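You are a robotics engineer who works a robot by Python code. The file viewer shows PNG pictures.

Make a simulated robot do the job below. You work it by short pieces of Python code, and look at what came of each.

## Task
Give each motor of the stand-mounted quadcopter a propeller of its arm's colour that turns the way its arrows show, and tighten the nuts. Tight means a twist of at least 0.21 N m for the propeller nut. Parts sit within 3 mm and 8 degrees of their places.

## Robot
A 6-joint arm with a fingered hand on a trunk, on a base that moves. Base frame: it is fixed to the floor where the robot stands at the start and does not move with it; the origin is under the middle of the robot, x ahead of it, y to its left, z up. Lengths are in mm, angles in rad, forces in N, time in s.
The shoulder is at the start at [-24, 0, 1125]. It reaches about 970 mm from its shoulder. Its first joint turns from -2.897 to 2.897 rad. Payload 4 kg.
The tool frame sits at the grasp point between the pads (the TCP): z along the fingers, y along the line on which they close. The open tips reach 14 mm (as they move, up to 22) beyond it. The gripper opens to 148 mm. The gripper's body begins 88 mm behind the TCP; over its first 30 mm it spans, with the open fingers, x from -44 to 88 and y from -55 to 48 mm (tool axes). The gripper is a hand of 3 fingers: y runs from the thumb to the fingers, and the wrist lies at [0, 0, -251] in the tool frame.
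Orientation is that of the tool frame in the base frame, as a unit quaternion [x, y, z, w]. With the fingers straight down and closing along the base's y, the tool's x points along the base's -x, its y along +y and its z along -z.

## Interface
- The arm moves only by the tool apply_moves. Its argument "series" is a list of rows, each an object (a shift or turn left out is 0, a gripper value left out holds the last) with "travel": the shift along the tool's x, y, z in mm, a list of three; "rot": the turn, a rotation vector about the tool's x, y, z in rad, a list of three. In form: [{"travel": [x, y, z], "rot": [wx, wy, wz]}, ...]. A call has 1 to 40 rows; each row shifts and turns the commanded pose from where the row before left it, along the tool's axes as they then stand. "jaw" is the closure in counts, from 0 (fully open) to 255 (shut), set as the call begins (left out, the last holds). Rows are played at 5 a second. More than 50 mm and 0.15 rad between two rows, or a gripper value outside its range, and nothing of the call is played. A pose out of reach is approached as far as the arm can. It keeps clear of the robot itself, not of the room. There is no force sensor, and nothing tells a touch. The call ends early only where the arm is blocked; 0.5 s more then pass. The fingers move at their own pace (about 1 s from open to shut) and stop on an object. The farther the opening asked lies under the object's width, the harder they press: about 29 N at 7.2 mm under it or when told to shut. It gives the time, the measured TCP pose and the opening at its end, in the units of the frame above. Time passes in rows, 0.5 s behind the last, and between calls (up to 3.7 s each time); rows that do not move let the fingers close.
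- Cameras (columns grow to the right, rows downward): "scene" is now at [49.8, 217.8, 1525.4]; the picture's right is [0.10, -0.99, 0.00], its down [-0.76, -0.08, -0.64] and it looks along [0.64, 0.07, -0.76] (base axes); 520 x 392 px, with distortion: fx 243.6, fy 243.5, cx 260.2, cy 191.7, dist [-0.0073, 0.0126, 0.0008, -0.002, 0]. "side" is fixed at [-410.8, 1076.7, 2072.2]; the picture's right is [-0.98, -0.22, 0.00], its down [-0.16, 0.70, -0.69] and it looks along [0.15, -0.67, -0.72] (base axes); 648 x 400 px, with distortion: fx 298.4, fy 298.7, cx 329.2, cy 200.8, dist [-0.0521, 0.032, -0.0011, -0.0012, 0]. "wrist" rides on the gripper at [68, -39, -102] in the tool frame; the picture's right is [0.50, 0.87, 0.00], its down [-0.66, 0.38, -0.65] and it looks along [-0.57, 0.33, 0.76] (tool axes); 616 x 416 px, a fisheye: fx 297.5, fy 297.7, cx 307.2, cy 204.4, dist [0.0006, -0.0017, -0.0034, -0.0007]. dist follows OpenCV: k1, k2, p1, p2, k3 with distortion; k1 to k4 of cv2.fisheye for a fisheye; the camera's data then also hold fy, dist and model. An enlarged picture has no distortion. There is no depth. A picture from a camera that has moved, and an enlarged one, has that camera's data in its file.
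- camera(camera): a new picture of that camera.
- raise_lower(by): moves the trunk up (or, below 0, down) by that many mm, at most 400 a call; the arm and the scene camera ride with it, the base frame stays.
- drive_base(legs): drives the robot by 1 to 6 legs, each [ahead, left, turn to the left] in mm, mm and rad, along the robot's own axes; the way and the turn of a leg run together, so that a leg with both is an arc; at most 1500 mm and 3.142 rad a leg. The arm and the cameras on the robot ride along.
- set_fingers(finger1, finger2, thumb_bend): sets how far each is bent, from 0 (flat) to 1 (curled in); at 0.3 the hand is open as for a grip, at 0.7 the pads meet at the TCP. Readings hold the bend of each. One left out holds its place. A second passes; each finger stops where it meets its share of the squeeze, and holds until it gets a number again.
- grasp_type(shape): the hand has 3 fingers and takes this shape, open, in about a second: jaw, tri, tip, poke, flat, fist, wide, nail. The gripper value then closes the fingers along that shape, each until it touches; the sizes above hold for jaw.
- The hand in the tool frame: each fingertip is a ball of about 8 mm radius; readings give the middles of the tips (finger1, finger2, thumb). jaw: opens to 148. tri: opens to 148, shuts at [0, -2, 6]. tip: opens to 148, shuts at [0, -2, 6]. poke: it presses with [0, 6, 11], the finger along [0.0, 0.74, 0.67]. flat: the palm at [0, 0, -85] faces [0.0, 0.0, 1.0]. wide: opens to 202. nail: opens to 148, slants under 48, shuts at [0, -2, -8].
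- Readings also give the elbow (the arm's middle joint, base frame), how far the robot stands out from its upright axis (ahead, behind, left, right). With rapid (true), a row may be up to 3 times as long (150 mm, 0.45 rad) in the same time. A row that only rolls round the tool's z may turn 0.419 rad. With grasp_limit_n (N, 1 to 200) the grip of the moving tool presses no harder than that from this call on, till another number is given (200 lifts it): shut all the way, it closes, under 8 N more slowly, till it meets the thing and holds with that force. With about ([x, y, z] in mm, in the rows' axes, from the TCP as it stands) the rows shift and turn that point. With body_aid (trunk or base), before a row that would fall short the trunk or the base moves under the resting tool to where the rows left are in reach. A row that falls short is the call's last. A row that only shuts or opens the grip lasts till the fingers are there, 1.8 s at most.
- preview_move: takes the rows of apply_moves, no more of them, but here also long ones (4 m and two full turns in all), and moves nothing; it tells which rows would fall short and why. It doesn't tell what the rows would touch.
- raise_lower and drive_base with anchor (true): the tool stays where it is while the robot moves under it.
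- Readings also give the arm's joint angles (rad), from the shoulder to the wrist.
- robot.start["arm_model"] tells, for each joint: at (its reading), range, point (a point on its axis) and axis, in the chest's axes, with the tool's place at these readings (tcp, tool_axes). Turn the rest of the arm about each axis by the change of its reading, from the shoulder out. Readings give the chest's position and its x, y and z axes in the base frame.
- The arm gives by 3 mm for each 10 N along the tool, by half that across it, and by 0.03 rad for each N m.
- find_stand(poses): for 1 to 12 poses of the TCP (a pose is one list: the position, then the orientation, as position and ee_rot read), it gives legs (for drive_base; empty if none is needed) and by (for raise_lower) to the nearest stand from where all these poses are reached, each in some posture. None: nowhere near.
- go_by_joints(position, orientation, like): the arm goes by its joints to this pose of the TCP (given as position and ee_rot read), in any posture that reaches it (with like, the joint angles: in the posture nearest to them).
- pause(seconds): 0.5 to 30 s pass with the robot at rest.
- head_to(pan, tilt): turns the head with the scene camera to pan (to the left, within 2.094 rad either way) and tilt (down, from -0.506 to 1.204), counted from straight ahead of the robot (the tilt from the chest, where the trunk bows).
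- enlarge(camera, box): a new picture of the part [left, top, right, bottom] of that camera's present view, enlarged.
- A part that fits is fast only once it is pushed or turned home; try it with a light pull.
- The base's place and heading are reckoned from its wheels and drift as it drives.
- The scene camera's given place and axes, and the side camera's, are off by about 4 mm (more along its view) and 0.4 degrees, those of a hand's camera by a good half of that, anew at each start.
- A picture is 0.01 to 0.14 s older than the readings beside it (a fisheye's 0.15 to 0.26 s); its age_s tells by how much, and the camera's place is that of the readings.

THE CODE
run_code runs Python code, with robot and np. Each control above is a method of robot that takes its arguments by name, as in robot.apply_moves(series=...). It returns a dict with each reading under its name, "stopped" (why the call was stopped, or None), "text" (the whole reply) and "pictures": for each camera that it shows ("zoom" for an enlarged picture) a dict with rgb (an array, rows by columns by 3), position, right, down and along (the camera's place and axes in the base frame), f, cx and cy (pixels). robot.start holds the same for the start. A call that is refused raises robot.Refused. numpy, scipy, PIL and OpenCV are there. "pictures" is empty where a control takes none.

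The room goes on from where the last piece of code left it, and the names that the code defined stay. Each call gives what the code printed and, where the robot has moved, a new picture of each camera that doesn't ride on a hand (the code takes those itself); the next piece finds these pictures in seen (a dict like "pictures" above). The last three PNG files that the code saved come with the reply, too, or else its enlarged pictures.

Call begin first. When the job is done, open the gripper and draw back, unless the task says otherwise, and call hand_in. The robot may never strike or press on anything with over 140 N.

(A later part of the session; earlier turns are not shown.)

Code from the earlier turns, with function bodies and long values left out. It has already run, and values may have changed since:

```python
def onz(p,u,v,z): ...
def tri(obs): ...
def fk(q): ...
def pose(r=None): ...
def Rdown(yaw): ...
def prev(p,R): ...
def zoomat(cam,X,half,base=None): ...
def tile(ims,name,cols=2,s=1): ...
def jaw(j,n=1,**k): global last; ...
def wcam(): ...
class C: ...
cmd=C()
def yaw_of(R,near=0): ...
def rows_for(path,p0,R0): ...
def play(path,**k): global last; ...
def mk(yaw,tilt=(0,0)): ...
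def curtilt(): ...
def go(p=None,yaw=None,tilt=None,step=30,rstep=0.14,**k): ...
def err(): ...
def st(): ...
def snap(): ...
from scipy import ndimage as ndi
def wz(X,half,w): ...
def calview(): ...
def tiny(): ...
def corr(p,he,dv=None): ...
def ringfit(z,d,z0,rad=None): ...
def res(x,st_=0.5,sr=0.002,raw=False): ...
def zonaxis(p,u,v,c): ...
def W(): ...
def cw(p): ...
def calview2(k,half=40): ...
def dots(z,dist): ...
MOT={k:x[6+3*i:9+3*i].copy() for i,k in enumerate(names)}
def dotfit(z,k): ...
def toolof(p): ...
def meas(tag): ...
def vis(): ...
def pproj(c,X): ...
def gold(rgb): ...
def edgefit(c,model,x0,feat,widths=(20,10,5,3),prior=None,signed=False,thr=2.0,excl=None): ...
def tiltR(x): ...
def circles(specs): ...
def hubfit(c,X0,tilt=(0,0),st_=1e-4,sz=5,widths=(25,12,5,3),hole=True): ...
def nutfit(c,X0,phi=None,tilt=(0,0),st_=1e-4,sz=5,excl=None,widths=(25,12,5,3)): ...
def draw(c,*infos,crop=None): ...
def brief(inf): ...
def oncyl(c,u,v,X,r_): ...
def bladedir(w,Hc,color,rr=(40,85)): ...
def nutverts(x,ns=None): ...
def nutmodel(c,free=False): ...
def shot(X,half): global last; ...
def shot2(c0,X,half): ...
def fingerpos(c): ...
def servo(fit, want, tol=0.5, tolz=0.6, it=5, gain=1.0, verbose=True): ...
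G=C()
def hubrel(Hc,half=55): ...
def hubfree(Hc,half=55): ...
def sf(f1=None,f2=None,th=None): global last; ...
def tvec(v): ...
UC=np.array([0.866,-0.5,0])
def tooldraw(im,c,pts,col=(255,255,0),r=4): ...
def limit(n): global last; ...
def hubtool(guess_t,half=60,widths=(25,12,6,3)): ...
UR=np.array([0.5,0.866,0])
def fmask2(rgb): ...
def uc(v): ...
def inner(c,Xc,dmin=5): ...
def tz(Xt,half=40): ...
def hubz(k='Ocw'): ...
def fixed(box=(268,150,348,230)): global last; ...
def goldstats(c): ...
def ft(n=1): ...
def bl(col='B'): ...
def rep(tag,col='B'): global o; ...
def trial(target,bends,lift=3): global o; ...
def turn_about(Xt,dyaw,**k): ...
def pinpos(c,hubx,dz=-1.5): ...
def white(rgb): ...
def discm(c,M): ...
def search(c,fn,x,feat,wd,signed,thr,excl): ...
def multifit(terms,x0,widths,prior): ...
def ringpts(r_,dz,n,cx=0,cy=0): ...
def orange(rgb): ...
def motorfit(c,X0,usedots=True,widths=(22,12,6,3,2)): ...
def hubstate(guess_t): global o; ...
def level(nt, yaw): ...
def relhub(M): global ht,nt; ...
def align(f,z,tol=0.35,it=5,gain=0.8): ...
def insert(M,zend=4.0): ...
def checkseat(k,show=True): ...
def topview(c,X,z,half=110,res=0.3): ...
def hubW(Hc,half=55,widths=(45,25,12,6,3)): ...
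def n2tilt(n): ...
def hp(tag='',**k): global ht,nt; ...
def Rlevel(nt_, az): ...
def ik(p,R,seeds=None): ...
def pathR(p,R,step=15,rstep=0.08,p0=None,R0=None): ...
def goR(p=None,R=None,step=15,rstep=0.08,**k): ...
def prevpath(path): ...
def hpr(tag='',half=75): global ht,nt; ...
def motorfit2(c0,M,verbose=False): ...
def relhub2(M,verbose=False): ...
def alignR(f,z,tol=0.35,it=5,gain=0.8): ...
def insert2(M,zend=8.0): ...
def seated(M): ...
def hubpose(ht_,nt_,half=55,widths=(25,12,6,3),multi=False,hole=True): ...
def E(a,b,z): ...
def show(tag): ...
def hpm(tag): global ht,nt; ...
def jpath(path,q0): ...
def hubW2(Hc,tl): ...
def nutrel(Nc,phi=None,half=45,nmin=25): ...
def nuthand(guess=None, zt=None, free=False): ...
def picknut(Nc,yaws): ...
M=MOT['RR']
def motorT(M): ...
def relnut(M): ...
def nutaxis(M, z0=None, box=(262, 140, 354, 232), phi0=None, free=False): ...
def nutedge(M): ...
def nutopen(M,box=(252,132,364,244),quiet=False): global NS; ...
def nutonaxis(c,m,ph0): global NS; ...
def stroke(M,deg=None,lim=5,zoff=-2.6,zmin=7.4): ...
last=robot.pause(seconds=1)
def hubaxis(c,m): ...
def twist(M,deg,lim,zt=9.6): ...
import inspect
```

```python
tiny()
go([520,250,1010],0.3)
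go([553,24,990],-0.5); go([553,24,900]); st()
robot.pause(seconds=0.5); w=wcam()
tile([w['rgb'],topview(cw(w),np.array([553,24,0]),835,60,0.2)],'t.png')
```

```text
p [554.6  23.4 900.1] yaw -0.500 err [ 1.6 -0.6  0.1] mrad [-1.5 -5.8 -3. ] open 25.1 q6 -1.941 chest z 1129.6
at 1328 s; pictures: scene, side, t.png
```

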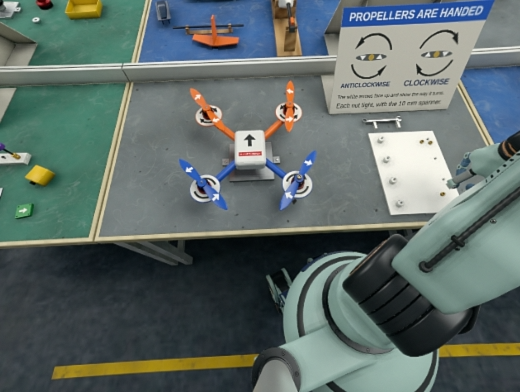

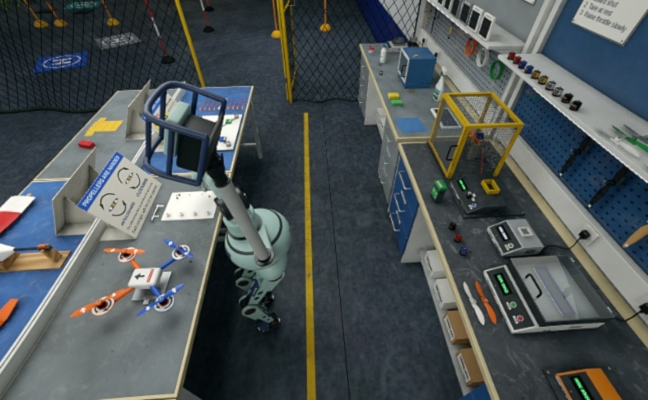

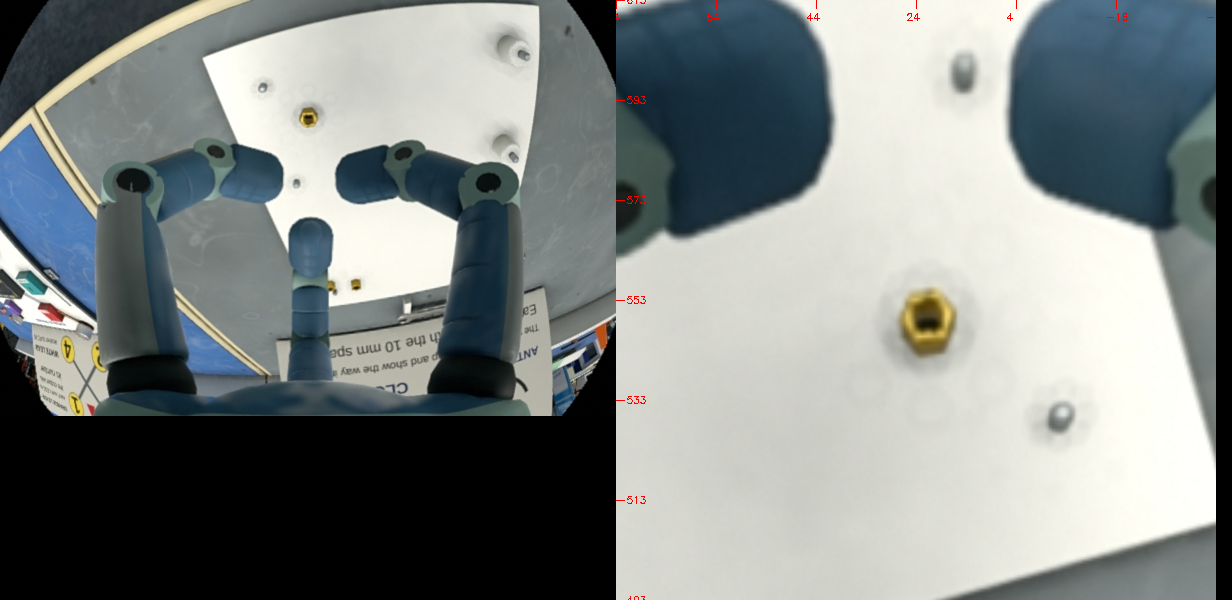

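```python
tiny()
ims=picknut(np.array([549.5,21.5,835.2]),-1.69); st()
tile(list(ims),'t.png')
```

```text
above [-0.21  0.47 -2.74]
near board [0.08 0.31 7.26]
open 7.9
closed [  0.1   -1.37 -10.11] [-0.14 -0.42] 0.20803041977053185 3
lifted [  1.14  -1.38 -10.11] [-0.17 -0.31] -0.09678955527829103 11 8.0
up [  1.12  -1.38 -10.11] [-0.08 -0.29] 0.06156958284849414 11 8.0 (array([  1.1 ,  -1.35, -10.11]), array([-0.04,  0.27]), np.float64(-0.23439316651323566))
p [551.6  22.2 845. ] yaw -1.420 err [ 1.33 -2.94  1.75] mrad [-2.4 -5.9 -3.6] open 8.0 q6 -1.086 chest z 1129.6
at 1342 s; pictures: scene, side, t.png
```

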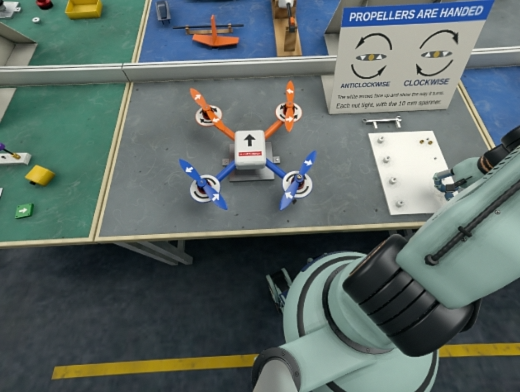

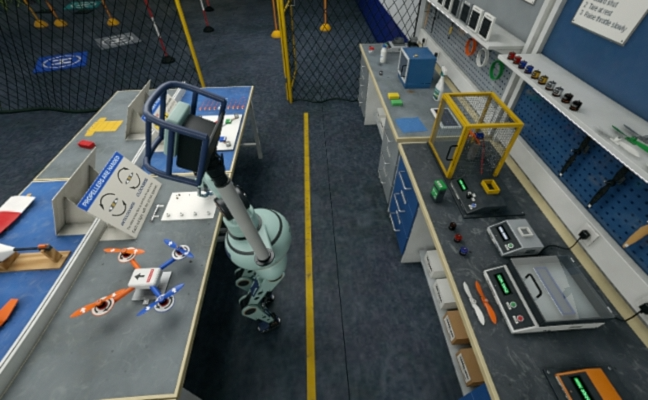

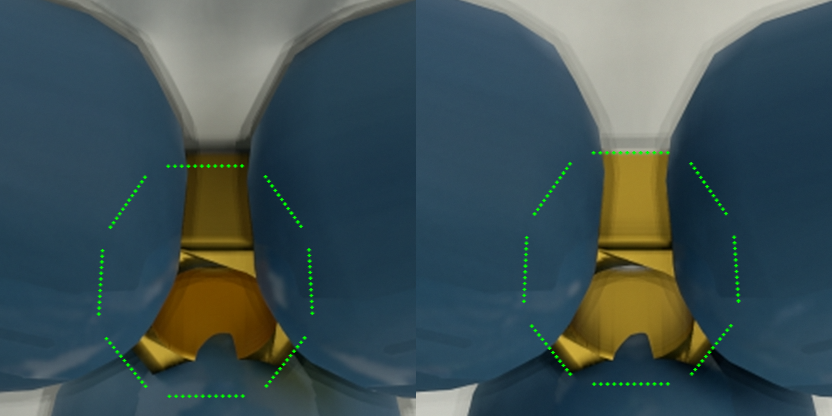

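```python
tiny()
def tonut(key):
    global M
    M=np.array(MOT[key],float); az=np.arctan2(M[1]-293,M[0]-206); y=az-1.565+2.7
    go([cmd.p[0],cmd.p[1],1000],step=20)
    mid=np.array([600,330,1010.]); go(mid,(cmd.yaw+y)/2,step=25)
    go(M+[0,0,75],y,step=25); st()
    go(M+[0,0,24],step=12); st()
    G.nt=np.array([1.1,-1.3,-9.9])
    return relnut(M)
r=tonut('FL')
tile([draw(G.nc,G.ninf),G.mc['rgb']],'t.png')
```

```text
p [ 623.1  761.6 1006.9] yaw 1.980 err [ 0.31 -0.68  1.05] mrad [-6.1 -5.6 -0.1] open 7.5 q6 -2.679 chest z 1129.6
p [623.3 761.  955.6] yaw 1.980 err [ 0.51 -1.28  0.75] mrad [-4.4 -6.7 -0.1] open 7.5 q6 -2.676 chest z 1129.6
  nutbottom-motor [ 0.57 -2.08 27.38] in hand [ 0.61 -1.7  -9.9 ] phi -2.4 9 [84] tcp-motor [-1.22 -2.21 25.47] cmdz 954.8 7.5
at 1353 s; pictures: scene, side, t.png
```

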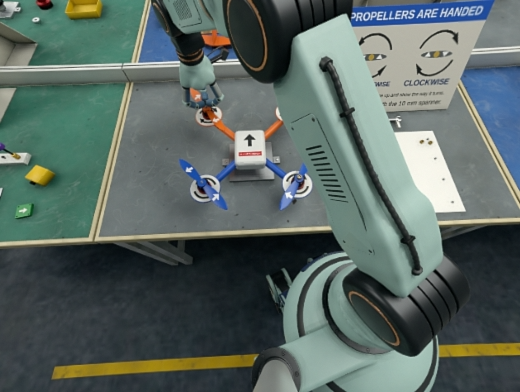

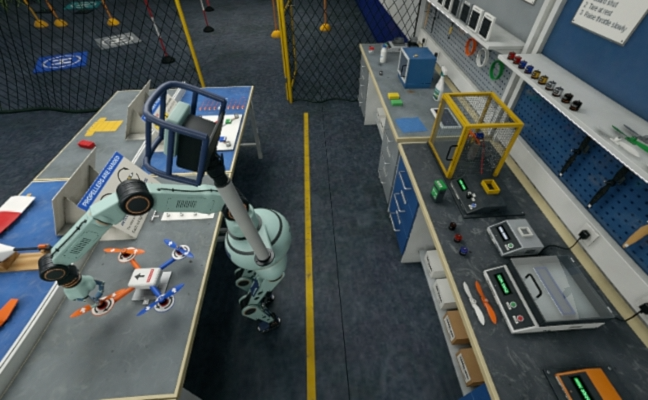

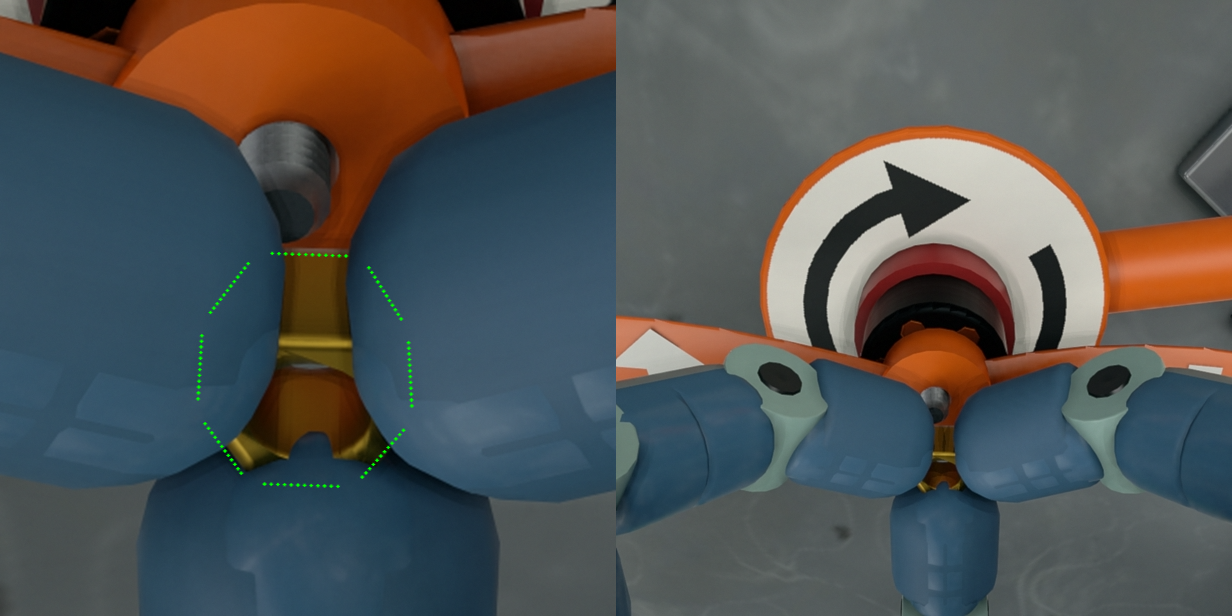

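```python
tiny()
r=align(lambda:relnut(M),18.3,tol=0.45,it=5)
tile([draw(G.nc,G.ninf),G.mc['rgb']],'t.png')
```

```text
nutbottom-motor [ 0.51 -1.99 27.55] in hand [ 0.52 -1.67 -9.9 ] phi 3.7 8 [82] tcp-motor [-1.22 -2.18 25.64] cmdz 954.8 7.5
  nutbottom-motor [ 1.7  -0.85 18.36] in hand [ 0.78 -2.01 -9.9 ] phi 1.1 6 [78] tcp-motor [-0.45 -0.94 16.45] cmdz 945.6 7.3
  nutbottom-motor [-0.28  0.29 18.33] in hand [ 0.78 -2.01 -9.9 ] phi 0.0 0 [81] tcp-motor [-2.42  0.2  16.41] cmdz 945.6 7.3
at 1356 s; pictures: scene, side, t.png
```

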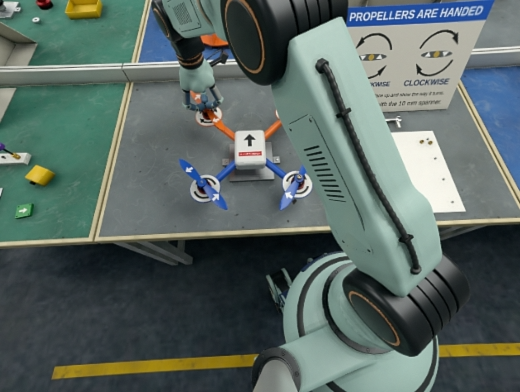

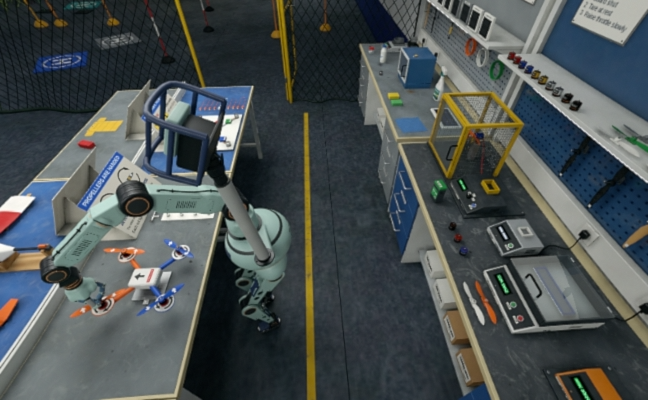

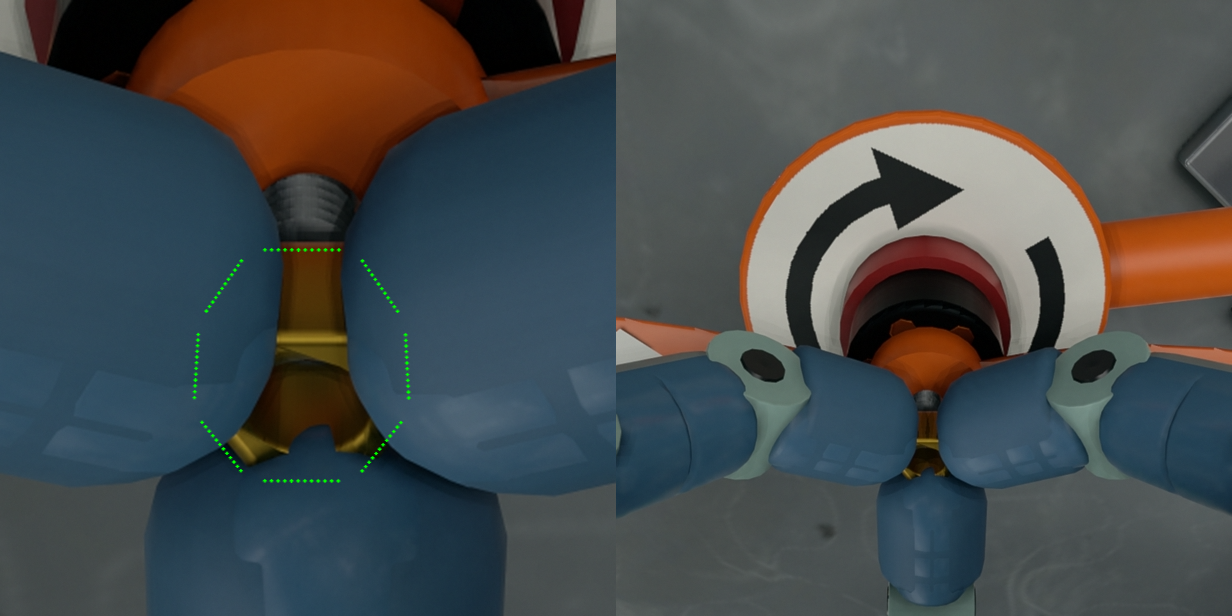

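```python
tiny()
ims=[]
for dz in (-1.8,-1.3,-1.2):
    go(cmd.p+[0,0,dz]); nutedge(M); ims.append(G.c['rgb'][100:516,100:516])
tile(ims,'t.png',3)
```

```text
tcp-motor [-1.72 -0.01 15.44] nut bottom 20.30 8 open 7.2 q6 -2.672 cmdz 943.8
  tcp-motor [-1.45 -0.21 14.13] nut bottom 18.24 8 open 7.4 q6 -2.672 cmdz 942.5
  tcp-motor [-1.78 -0.41 13.52] nut bottom 18.14 8 open 7.6 q6 -2.672 cmdz 941.3
at 1359 s; pictures: scene, side, t.png
```

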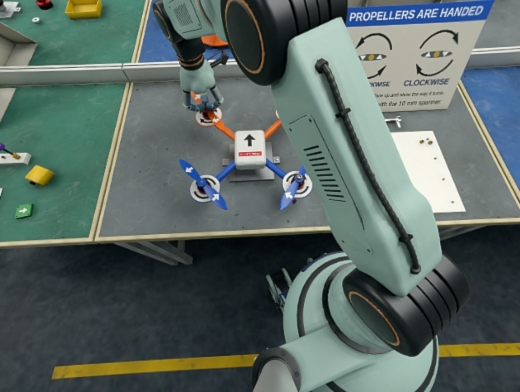

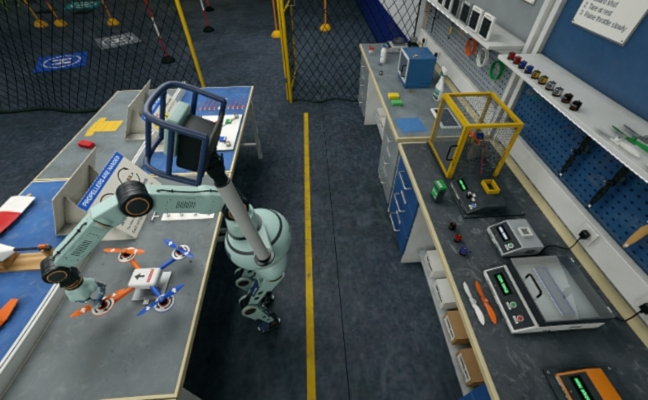

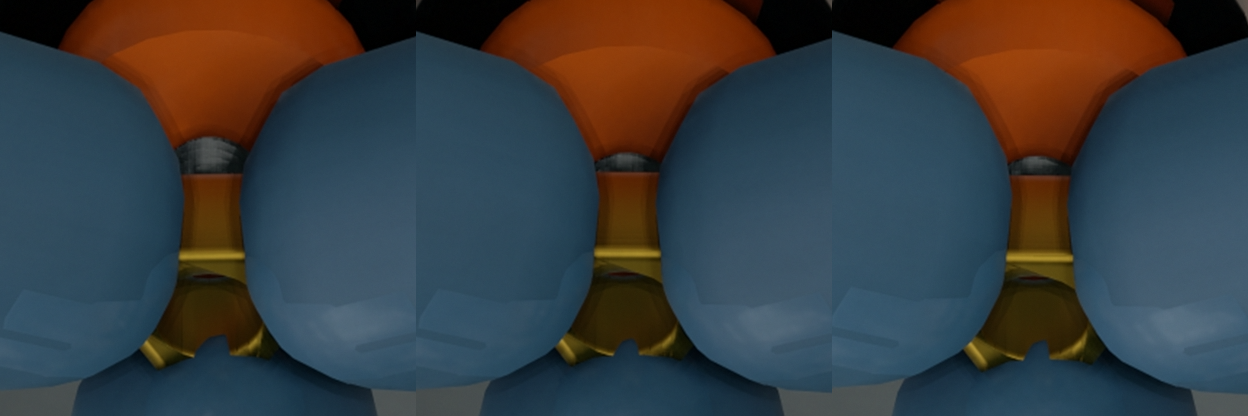

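```python
tiny()
def nutedge(M,show=False):
    c=fixed((262,140,354,232)); c2=shot2(c,M-[0,0,14],112); m,inf2=motorfit(c2,M,usedots=False); p,R=c['tool']; assert inf2['n'][0]>25
    u=R.apply(UC);t=R.apply(UR); zs=np.arange(8,30,0.05); rgb=ndi.gaussian_filter(c['rgb'].astype(float),(0.8,0.8,0))
    V=[]
    for s in np.arange(-1.0,1.1,0.25):
        uv=pproj(c,m+4.85*u+s*t+np.outer(zs,[0,0,1])); V.append(np.stack([ndi.map_coordinates(rgb[...,k],[uv[:,1],uv[:,0]],order=1) for k in range(3)],1))
    V=np.median(V,0); yel=np.minimum(V[:,0],V[:,1])-V[:,2]; ridge=yel-ndi.median_filter(yel,31)
    sel=zs>15.5; top=zs[sel][np.argmax(ridge[sel])]
    grey=(V.max(1)-V.min(1))<0.33*V.max(1); k=np.nonzero(grey&(zs<top-4))[0]; bot=zs[k[-1]] if len(k) else np.nan
    G.rel=p-m; G.nz=top-8; G.V=(zs,V); G.m=m
    print('  tcp-motor',p-m,'top ridge-8 %.2f'%(top-8),'grey end %.2f'%bot,'open',last['opening'],'q6',last['joint angles'][6],'cmdz %.1f'%cmd.p[2]); return p-m
nutedge(M); a=G.c['rgb'][100:516,100:516]
go(cmd.p+[0,0,-1.3]); nutedge(M)
tile([a,G.c['rgb'][100:516,100:516]],'t.png',3)
```

```text
tcp-motor [-1.79 -0.53 13.48] top ridge-8 14.20 grey end 13.75 open 7.4 q6 -2.672 cmdz 941.3
  tcp-motor [-1.51 -0.56 12.93] top ridge-8 14.10 grey end 13.65 open 8.0 q6 -2.672 cmdz 940.0
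at 1361 s; pictures: scene, side, t.png
```

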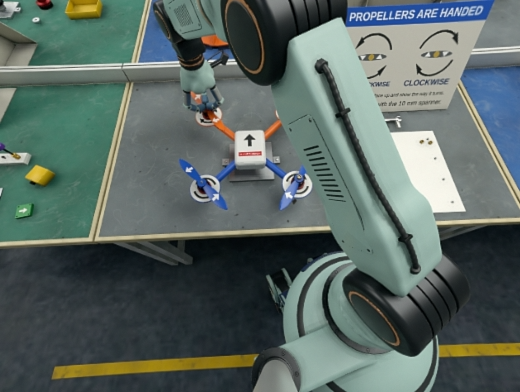

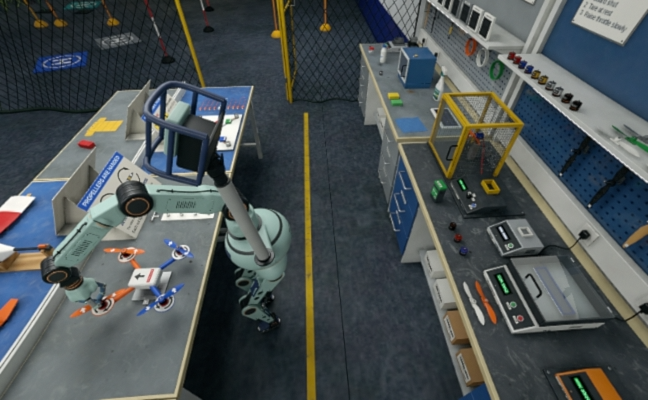

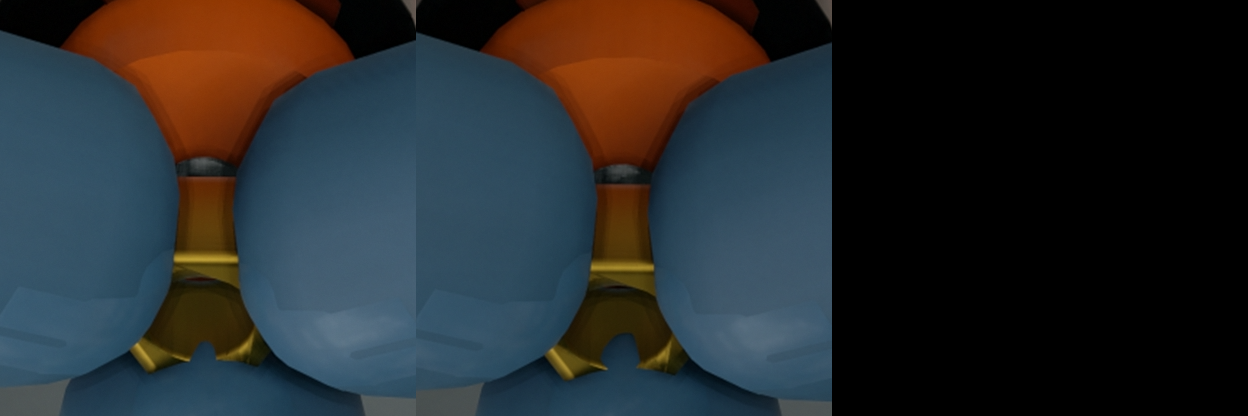

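```python
tiny()
def firstturn(M):
    r=G.rel; go(cmd.p+np.r_[-0.7*r[:2],-0.8 if r[2]>12.4 else 0]); r=nutedge(M); ims=[G.c['rgb'][100:516,100:516]]
    for i in range(5):
        d=-0.6*r[:2] if np.hypot(*r[:2])>0.8 else np.zeros(2)
        go(cmd.p+np.r_[d,-0.17],cmd.yaw-np.pi/3,rstep=0.1); r=nutedge(M); ims.append(G.c['rgb'][100:516,100:516])
    return ims
ims=firstturn(M)
tile(ims,'t.png',3)
```

```text
tcp-motor [-1.24 -0.   12.48] top ridge-8 14.20 grey end 13.80 open 8.2 q6 -2.672 cmdz 939.2
  tcp-motor [-0.68  0.18 11.73] top ridge-8 15.25 grey end 13.75 open 8.5 q6 -1.625 cmdz 939.0
  tcp-motor [-0.18  0.63 11.55] top ridge-8 15.05 grey end 13.70 open 8.5 q6 -0.583 cmdz 938.9
  tcp-motor [ 0.97  0.42 11.7 ] top ridge-8 14.30 grey end 13.30 open 6.6 q6 0.464 cmdz 938.7
  tcp-motor [ 0.38 -0.15 11.11] top ridge-8 21.95 grey end 23.20 open 7.5 q6 1.51 cmdz 938.5
  tcp-motor [ 0.11 -0.64 11.13] top ridge-8 21.95 grey end 23.15 open 7.0 q6 2.559 cmdz 938.4
at 1377 s; pictures: scene, side, t.png
```

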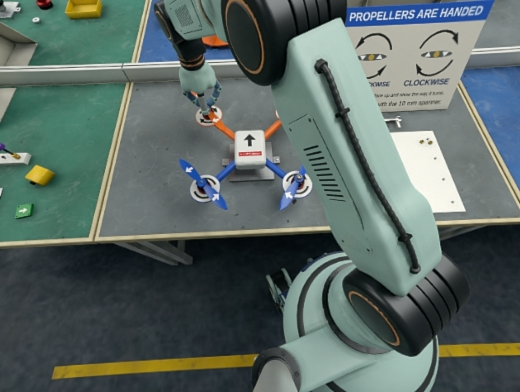

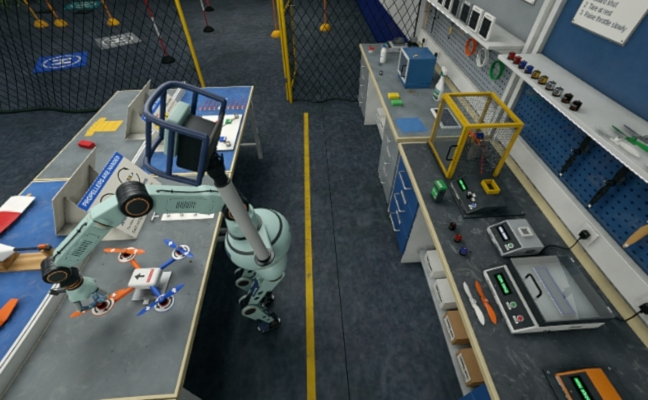

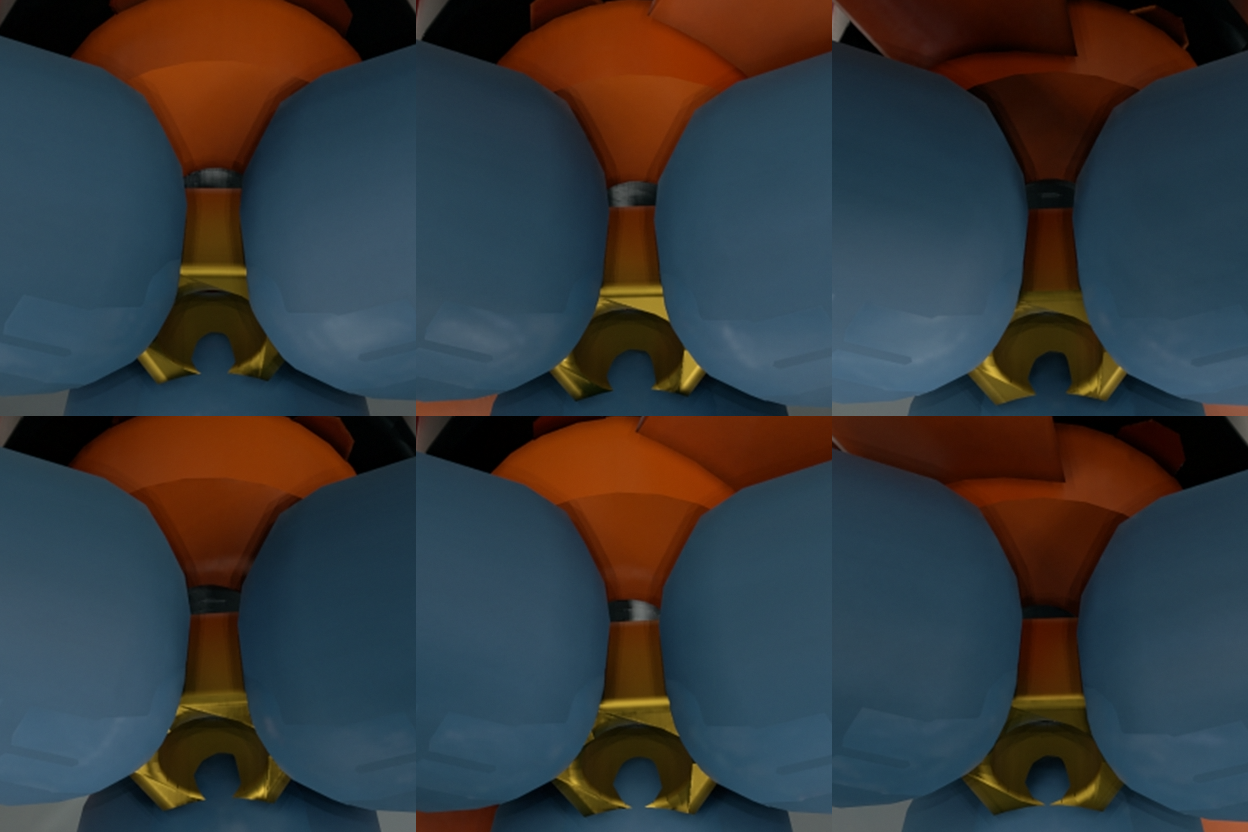

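```python
tiny()
def nutedge(M,show=False):
    c=fixed((262,140,354,232)); c2=shot2(c,M-[0,0,14],112); m,inf2=motorfit(c2,M,usedots=False); p,R=c['tool']; assert inf2['n'][0]>25
    u=R.apply(UC);t=R.apply(UR); zs=np.arange(10,19.5,0.05); rgb=ndi.gaussian_filter(c['rgb'].astype(float),(0.8,0.8,0))
    V=[]
    for s in np.arange(-0.75,0.8,0.25):
        uv=pproj(c,m+4.85*u+s*t+np.outer(zs,[0,0,1])); V.append(np.stack([ndi.map_coordinates(rgb[...,k],[uv[:,1],uv[:,0]],order=1) for k in range(3)],1))
    V=np.median(V,0)
    grey=(V.max(1)-V.min(1))<0.4*V.max(1)+4; k=np.nonzero(grey)[0]; bot=zs[k[-1]] if len(k) else np.nan
    G.rel=p-m; G.nz=bot; G.V=(zs,V); G.m=m
    print('  tcp-motor',p-m,'grey %.2f..%.2f'%(zs[k[0]] if len(k) else np.nan,bot),'open',last['opening'],'q6',last['joint angles'][6],'cmdz %.1f'%cmd.p[2]); return p-m
nutedge(M); ims=[G.c['rgb'][100:516,100:516]]
for dz in (2.0,1.5):
    go(cmd.p+[0,0,dz]); nutedge(M); ims.append(G.c['rgb'][100:516,100:516])
tile(ims,'t.png',3)
```

```text
tcp-motor [ 0.1  -0.66 11.08] grey 11.55..12.75 open 7.0 q6 2.559 cmdz 938.4
  tcp-motor [ 0.11 -0.6  12.03] grey 11.60..12.80 open 7.0 q6 2.559 cmdz 940.4
  tcp-motor [ 0.19 -0.6  12.79] grey 11.55..12.75 open 6.5 q6 2.559 cmdz 941.9
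at 1379 s; pictures: scene, side, t.png
```

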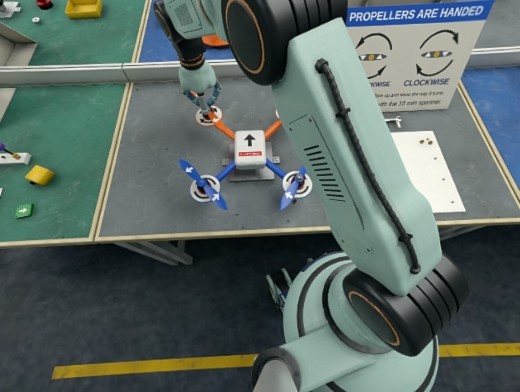

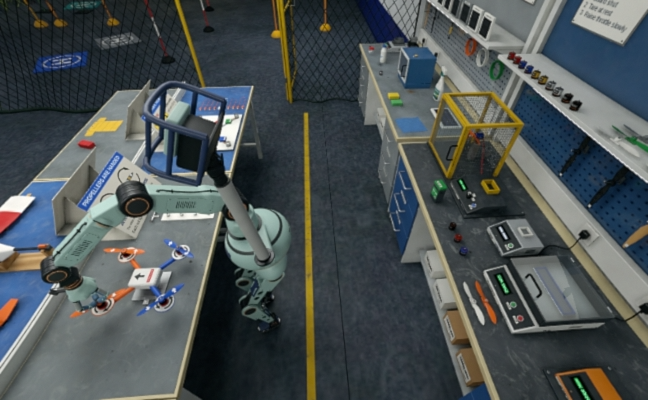

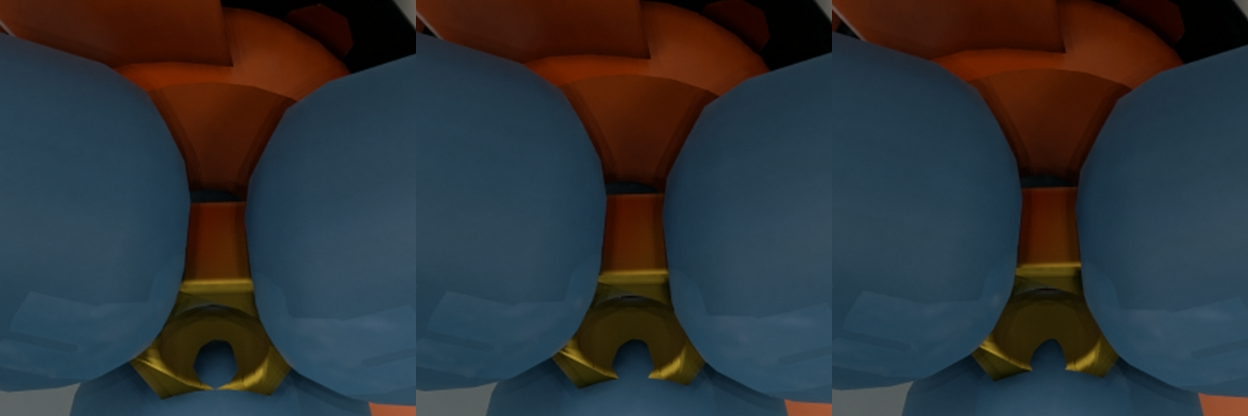

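```python
tiny()
go(cmd.p+[0,0,-2]); jaw(212); go(None,cmd.yaw+5*np.pi/3,rstep=0.14); G.nz=13.0; nutopen(M)
tile([G.c['rgb'],draw(G.c,G.inf)],'t.png',2)
```

```text
open: tcp-motor [-0.66  0.35 12.91] nut bottom 13.49 dphi 1.8 phiW 55.2 64 q6 -2.677 cmdz 939.9
at 1389 s; pictures: scene, side, t.png
```

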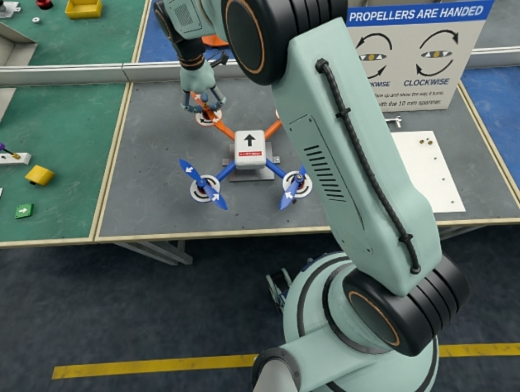

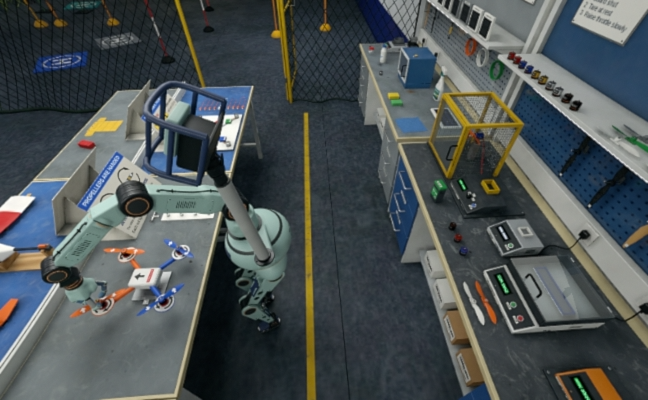

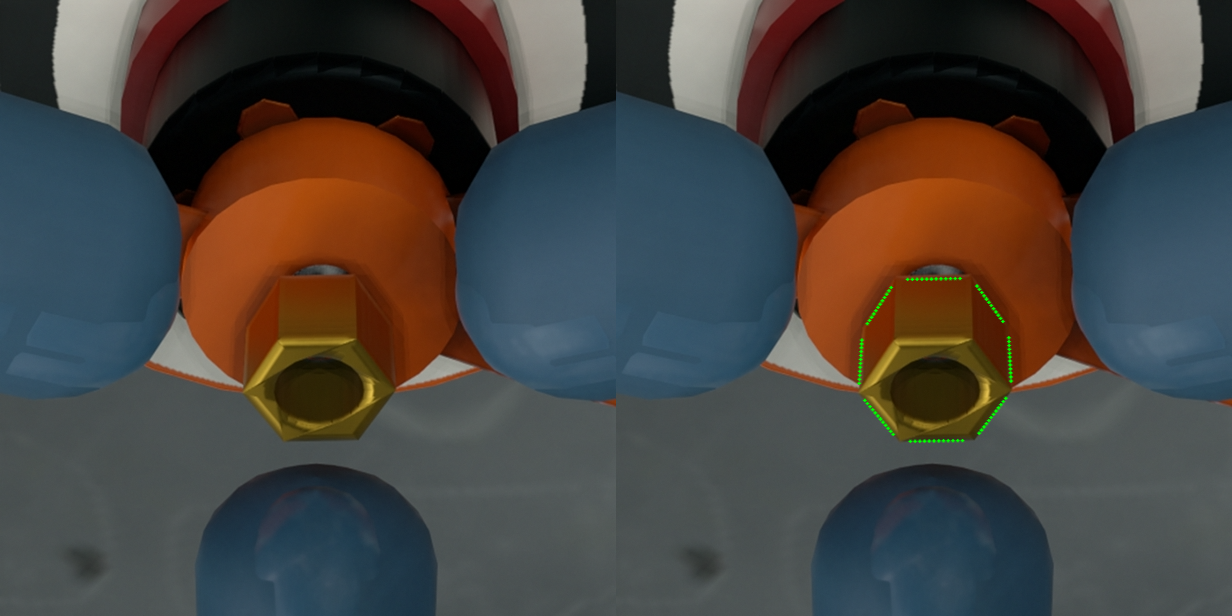

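```python
tiny()
def rundown(M,n=6):
    ims=[]
    for i in range(n):
        d,deg=stroke(M,zmin=10.0); ims.append(draw(G.c,G.inf)[130:500,130:500])
        if G.nz<9.75 or d<0.3: break
    return ims
ims=rundown(M)
tile(ims,'t.png',3)
```

```text
open: tcp-motor [0.2  0.25 9.81] nut bottom 12.70 dphi 3.9 phiW 59.1 54 q6 -2.705 cmdz 937.0
     turned 300 drop 0.79 grip 7.9
  open: tcp-motor [ 0.06 -0.82 10.46] nut bottom 11.73 dphi 3.7 phiW 2.8 55 q6 -2.775 cmdz 937.3
     turned 300 drop 0.96 grip 8.2
  open: tcp-motor [-0.36 -0.01  9.74] nut bottom 10.98 dphi 2.7 phiW 5.5 52 q6 -2.84 cmdz 936.8
     turned 300 drop 0.75 grip 6.1
  open: tcp-motor [ 0.88  0.51 10.21] nut bottom 10.11 dphi 3.6 phiW 9.2 50 q6 -2.887 cmdz 937.1
     turned 300 drop 0.87 grip 7.1
  open: tcp-motor [-0.56 -0.17  9.86] nut bottom 9.63 dphi 4.1 phiW 13.0 51 q6 -1.895 cmdz 936.7
     turned 240.0 drop 0.15 grip 8.2
at 1489 s; pictures: scene, side, t.png
```

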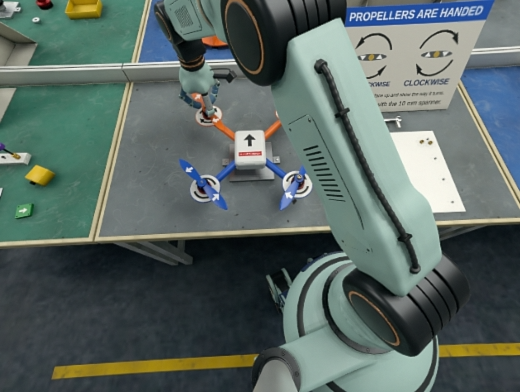

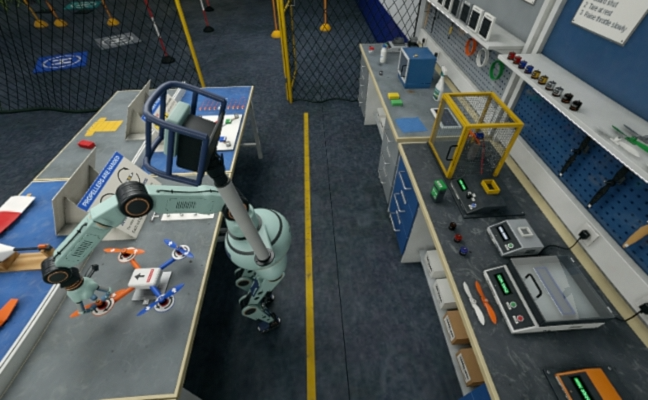

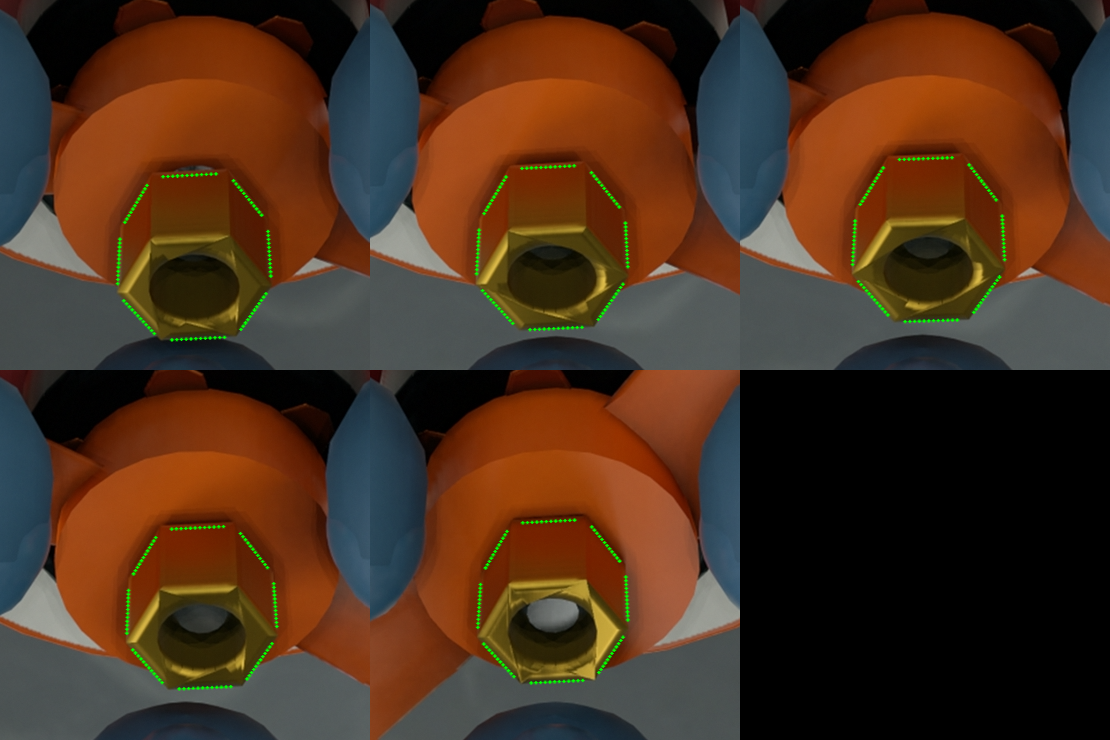

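```python
tiny()
def snug(M,n=5,deg=90):
    for i in range(n):
        if last['joint angles'][6]>2.9-np.radians(deg+35): go(None,cmd.yaw+np.pi,rstep=0.14); nutopen(M)
        ph=G.phi; twist(M,deg,5,zt=10.0); t=np.degrees(ph-G.phi)%60
        if not (abs(t-26)<5): break
snug(M)
tile([draw(G.c,G.inf)],'t.png',3)
```

```text
open: tcp-motor [ 0.39  0.37 10.03] nut bottom 8.97 dphi 10.3 phiW 23.3 39 q6 -1.965 cmdz 936.7
     twist 90 lim 5 grip 7.6 7.9 nut turned (mod 60) 49.7 drop 0.67
at 1500 s; pictures: scene, side, t.png
```

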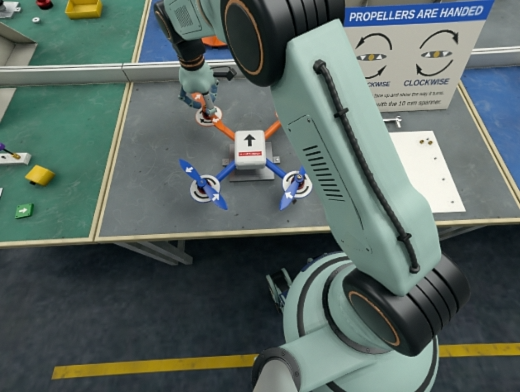

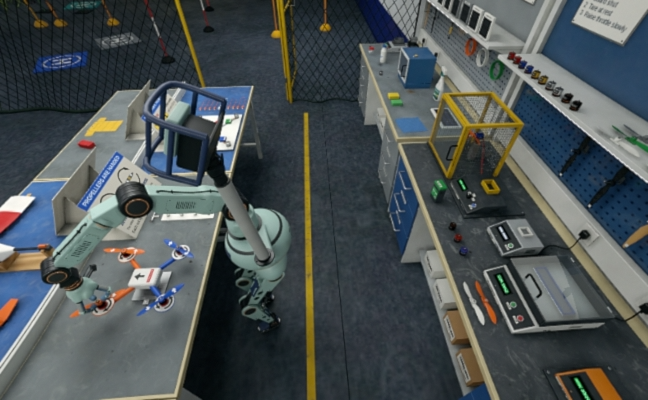

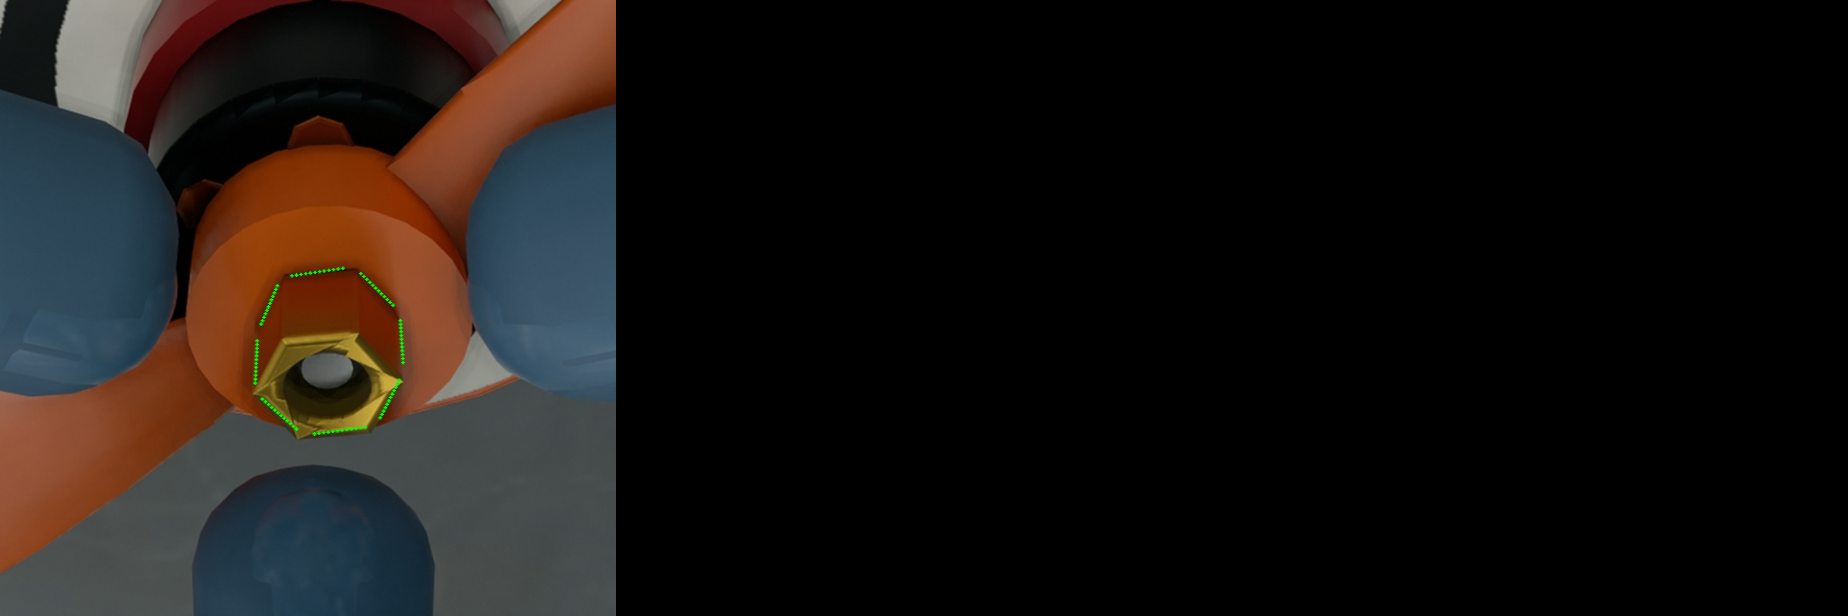

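```python
tiny()
G.nz=9.4; twist(M,40,5,zt=10.0); a=draw(G.c,G.inf)
PH={'RR':4.9,'FL':np.degrees(G.phi)%60}
go(cmd.p+[0,0,65]); go([600,330,1010],0.5,step=40); go([720,62,1000],-0.1,step=40); go([725,62,890]); st()
robot.pause(seconds=0.5); w=wcam(); c=shot(np.array([735,62,832.]),90)
tile([a,w['rgb'],topview(c,np.array([735,62,0]),835.2,35,0.115),c['rgb']],'t.png')
```

```text
open: tcp-motor [ 0.07 -0.48  9.68] nut bottom 8.67 dphi -4.3 phiW 19.0 40 q6 -2.154 cmdz 936.7
     twist 40 lim 5 grip 6.2 7.3 nut turned (mod 60) 4.3 drop 0.73
p [725.2  58.4 896.5] yaw -0.100 err [ 0.2 -3.6  6.5] mrad [-6.2 -3.7 -2. ] open 24.8 q6 -1.998 chest z 1128.9
at 1516 s; pictures: scene, side, t.png
```

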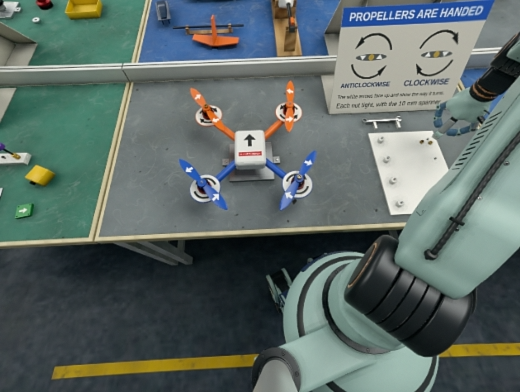

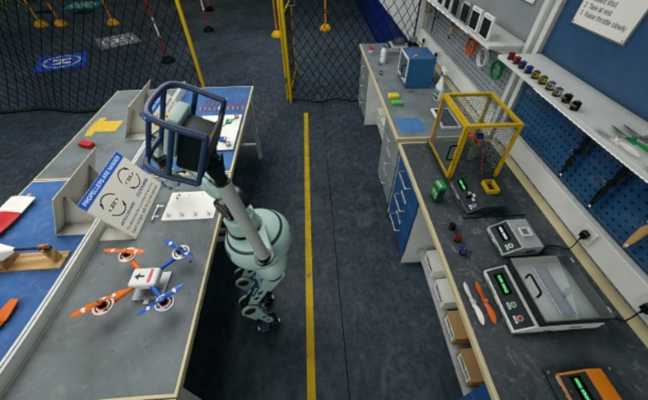

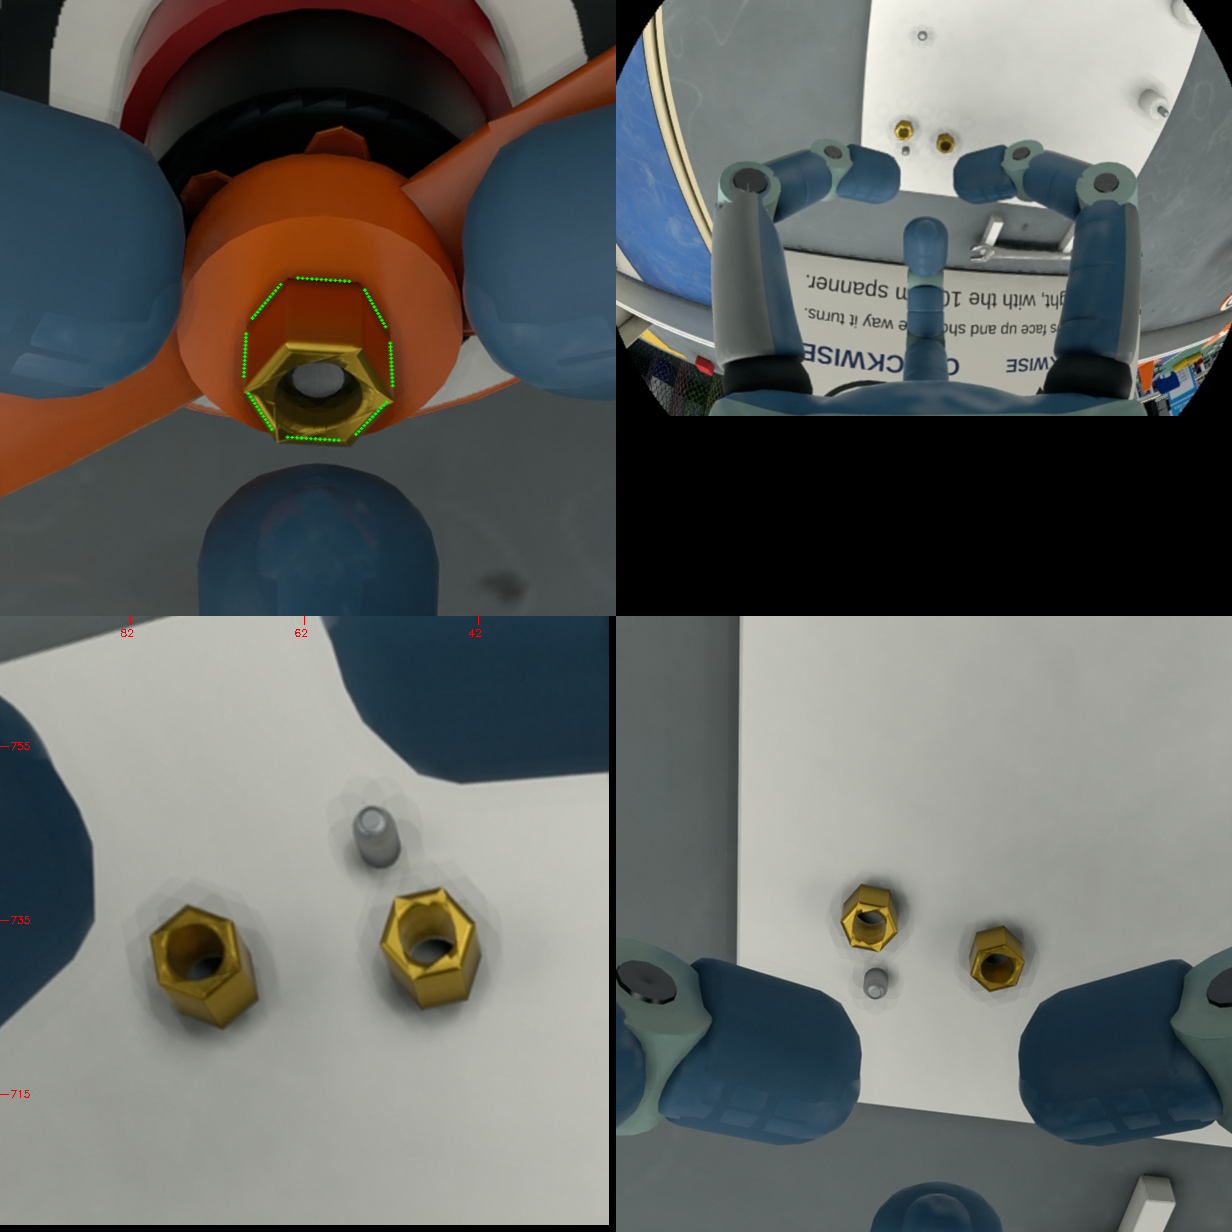

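```python
tiny()
ims=picknut(np.array([731.5,74.7,835.2]),-0.91); st()
w=wcam()
tile(list(ims)+[w['rgb']],'t.png',3)
```

```text
Traceback (most recent call last):
  File "code131", line 2, in <module>
    ims=picknut(np.array([731.5,74.7,835.2]),-0.91); st()
  File "code105", line 20, in picknut
    servo(nutrel(Nc,ph),[0,0,-2],it=4,tol=0.6,tolz=0.8,gain=0.8,verbose=False); r=nutrel(Nc,ph)(); print('above',r)
    ~~~~~^^^^^^^^^^^^^^^^^^^^^^^^^^^^^^^^^^^^^^^^^^^^^^^^^^^^^^^^^^^^^^^^^^^^^
  File "code32", line 10, in servo
    assert np.linalg.norm(e)<8
           ^^^^^^^^^^^^^^^^^^^
AssertionError
at 1521 s; pictures: scene, side, t.png
```

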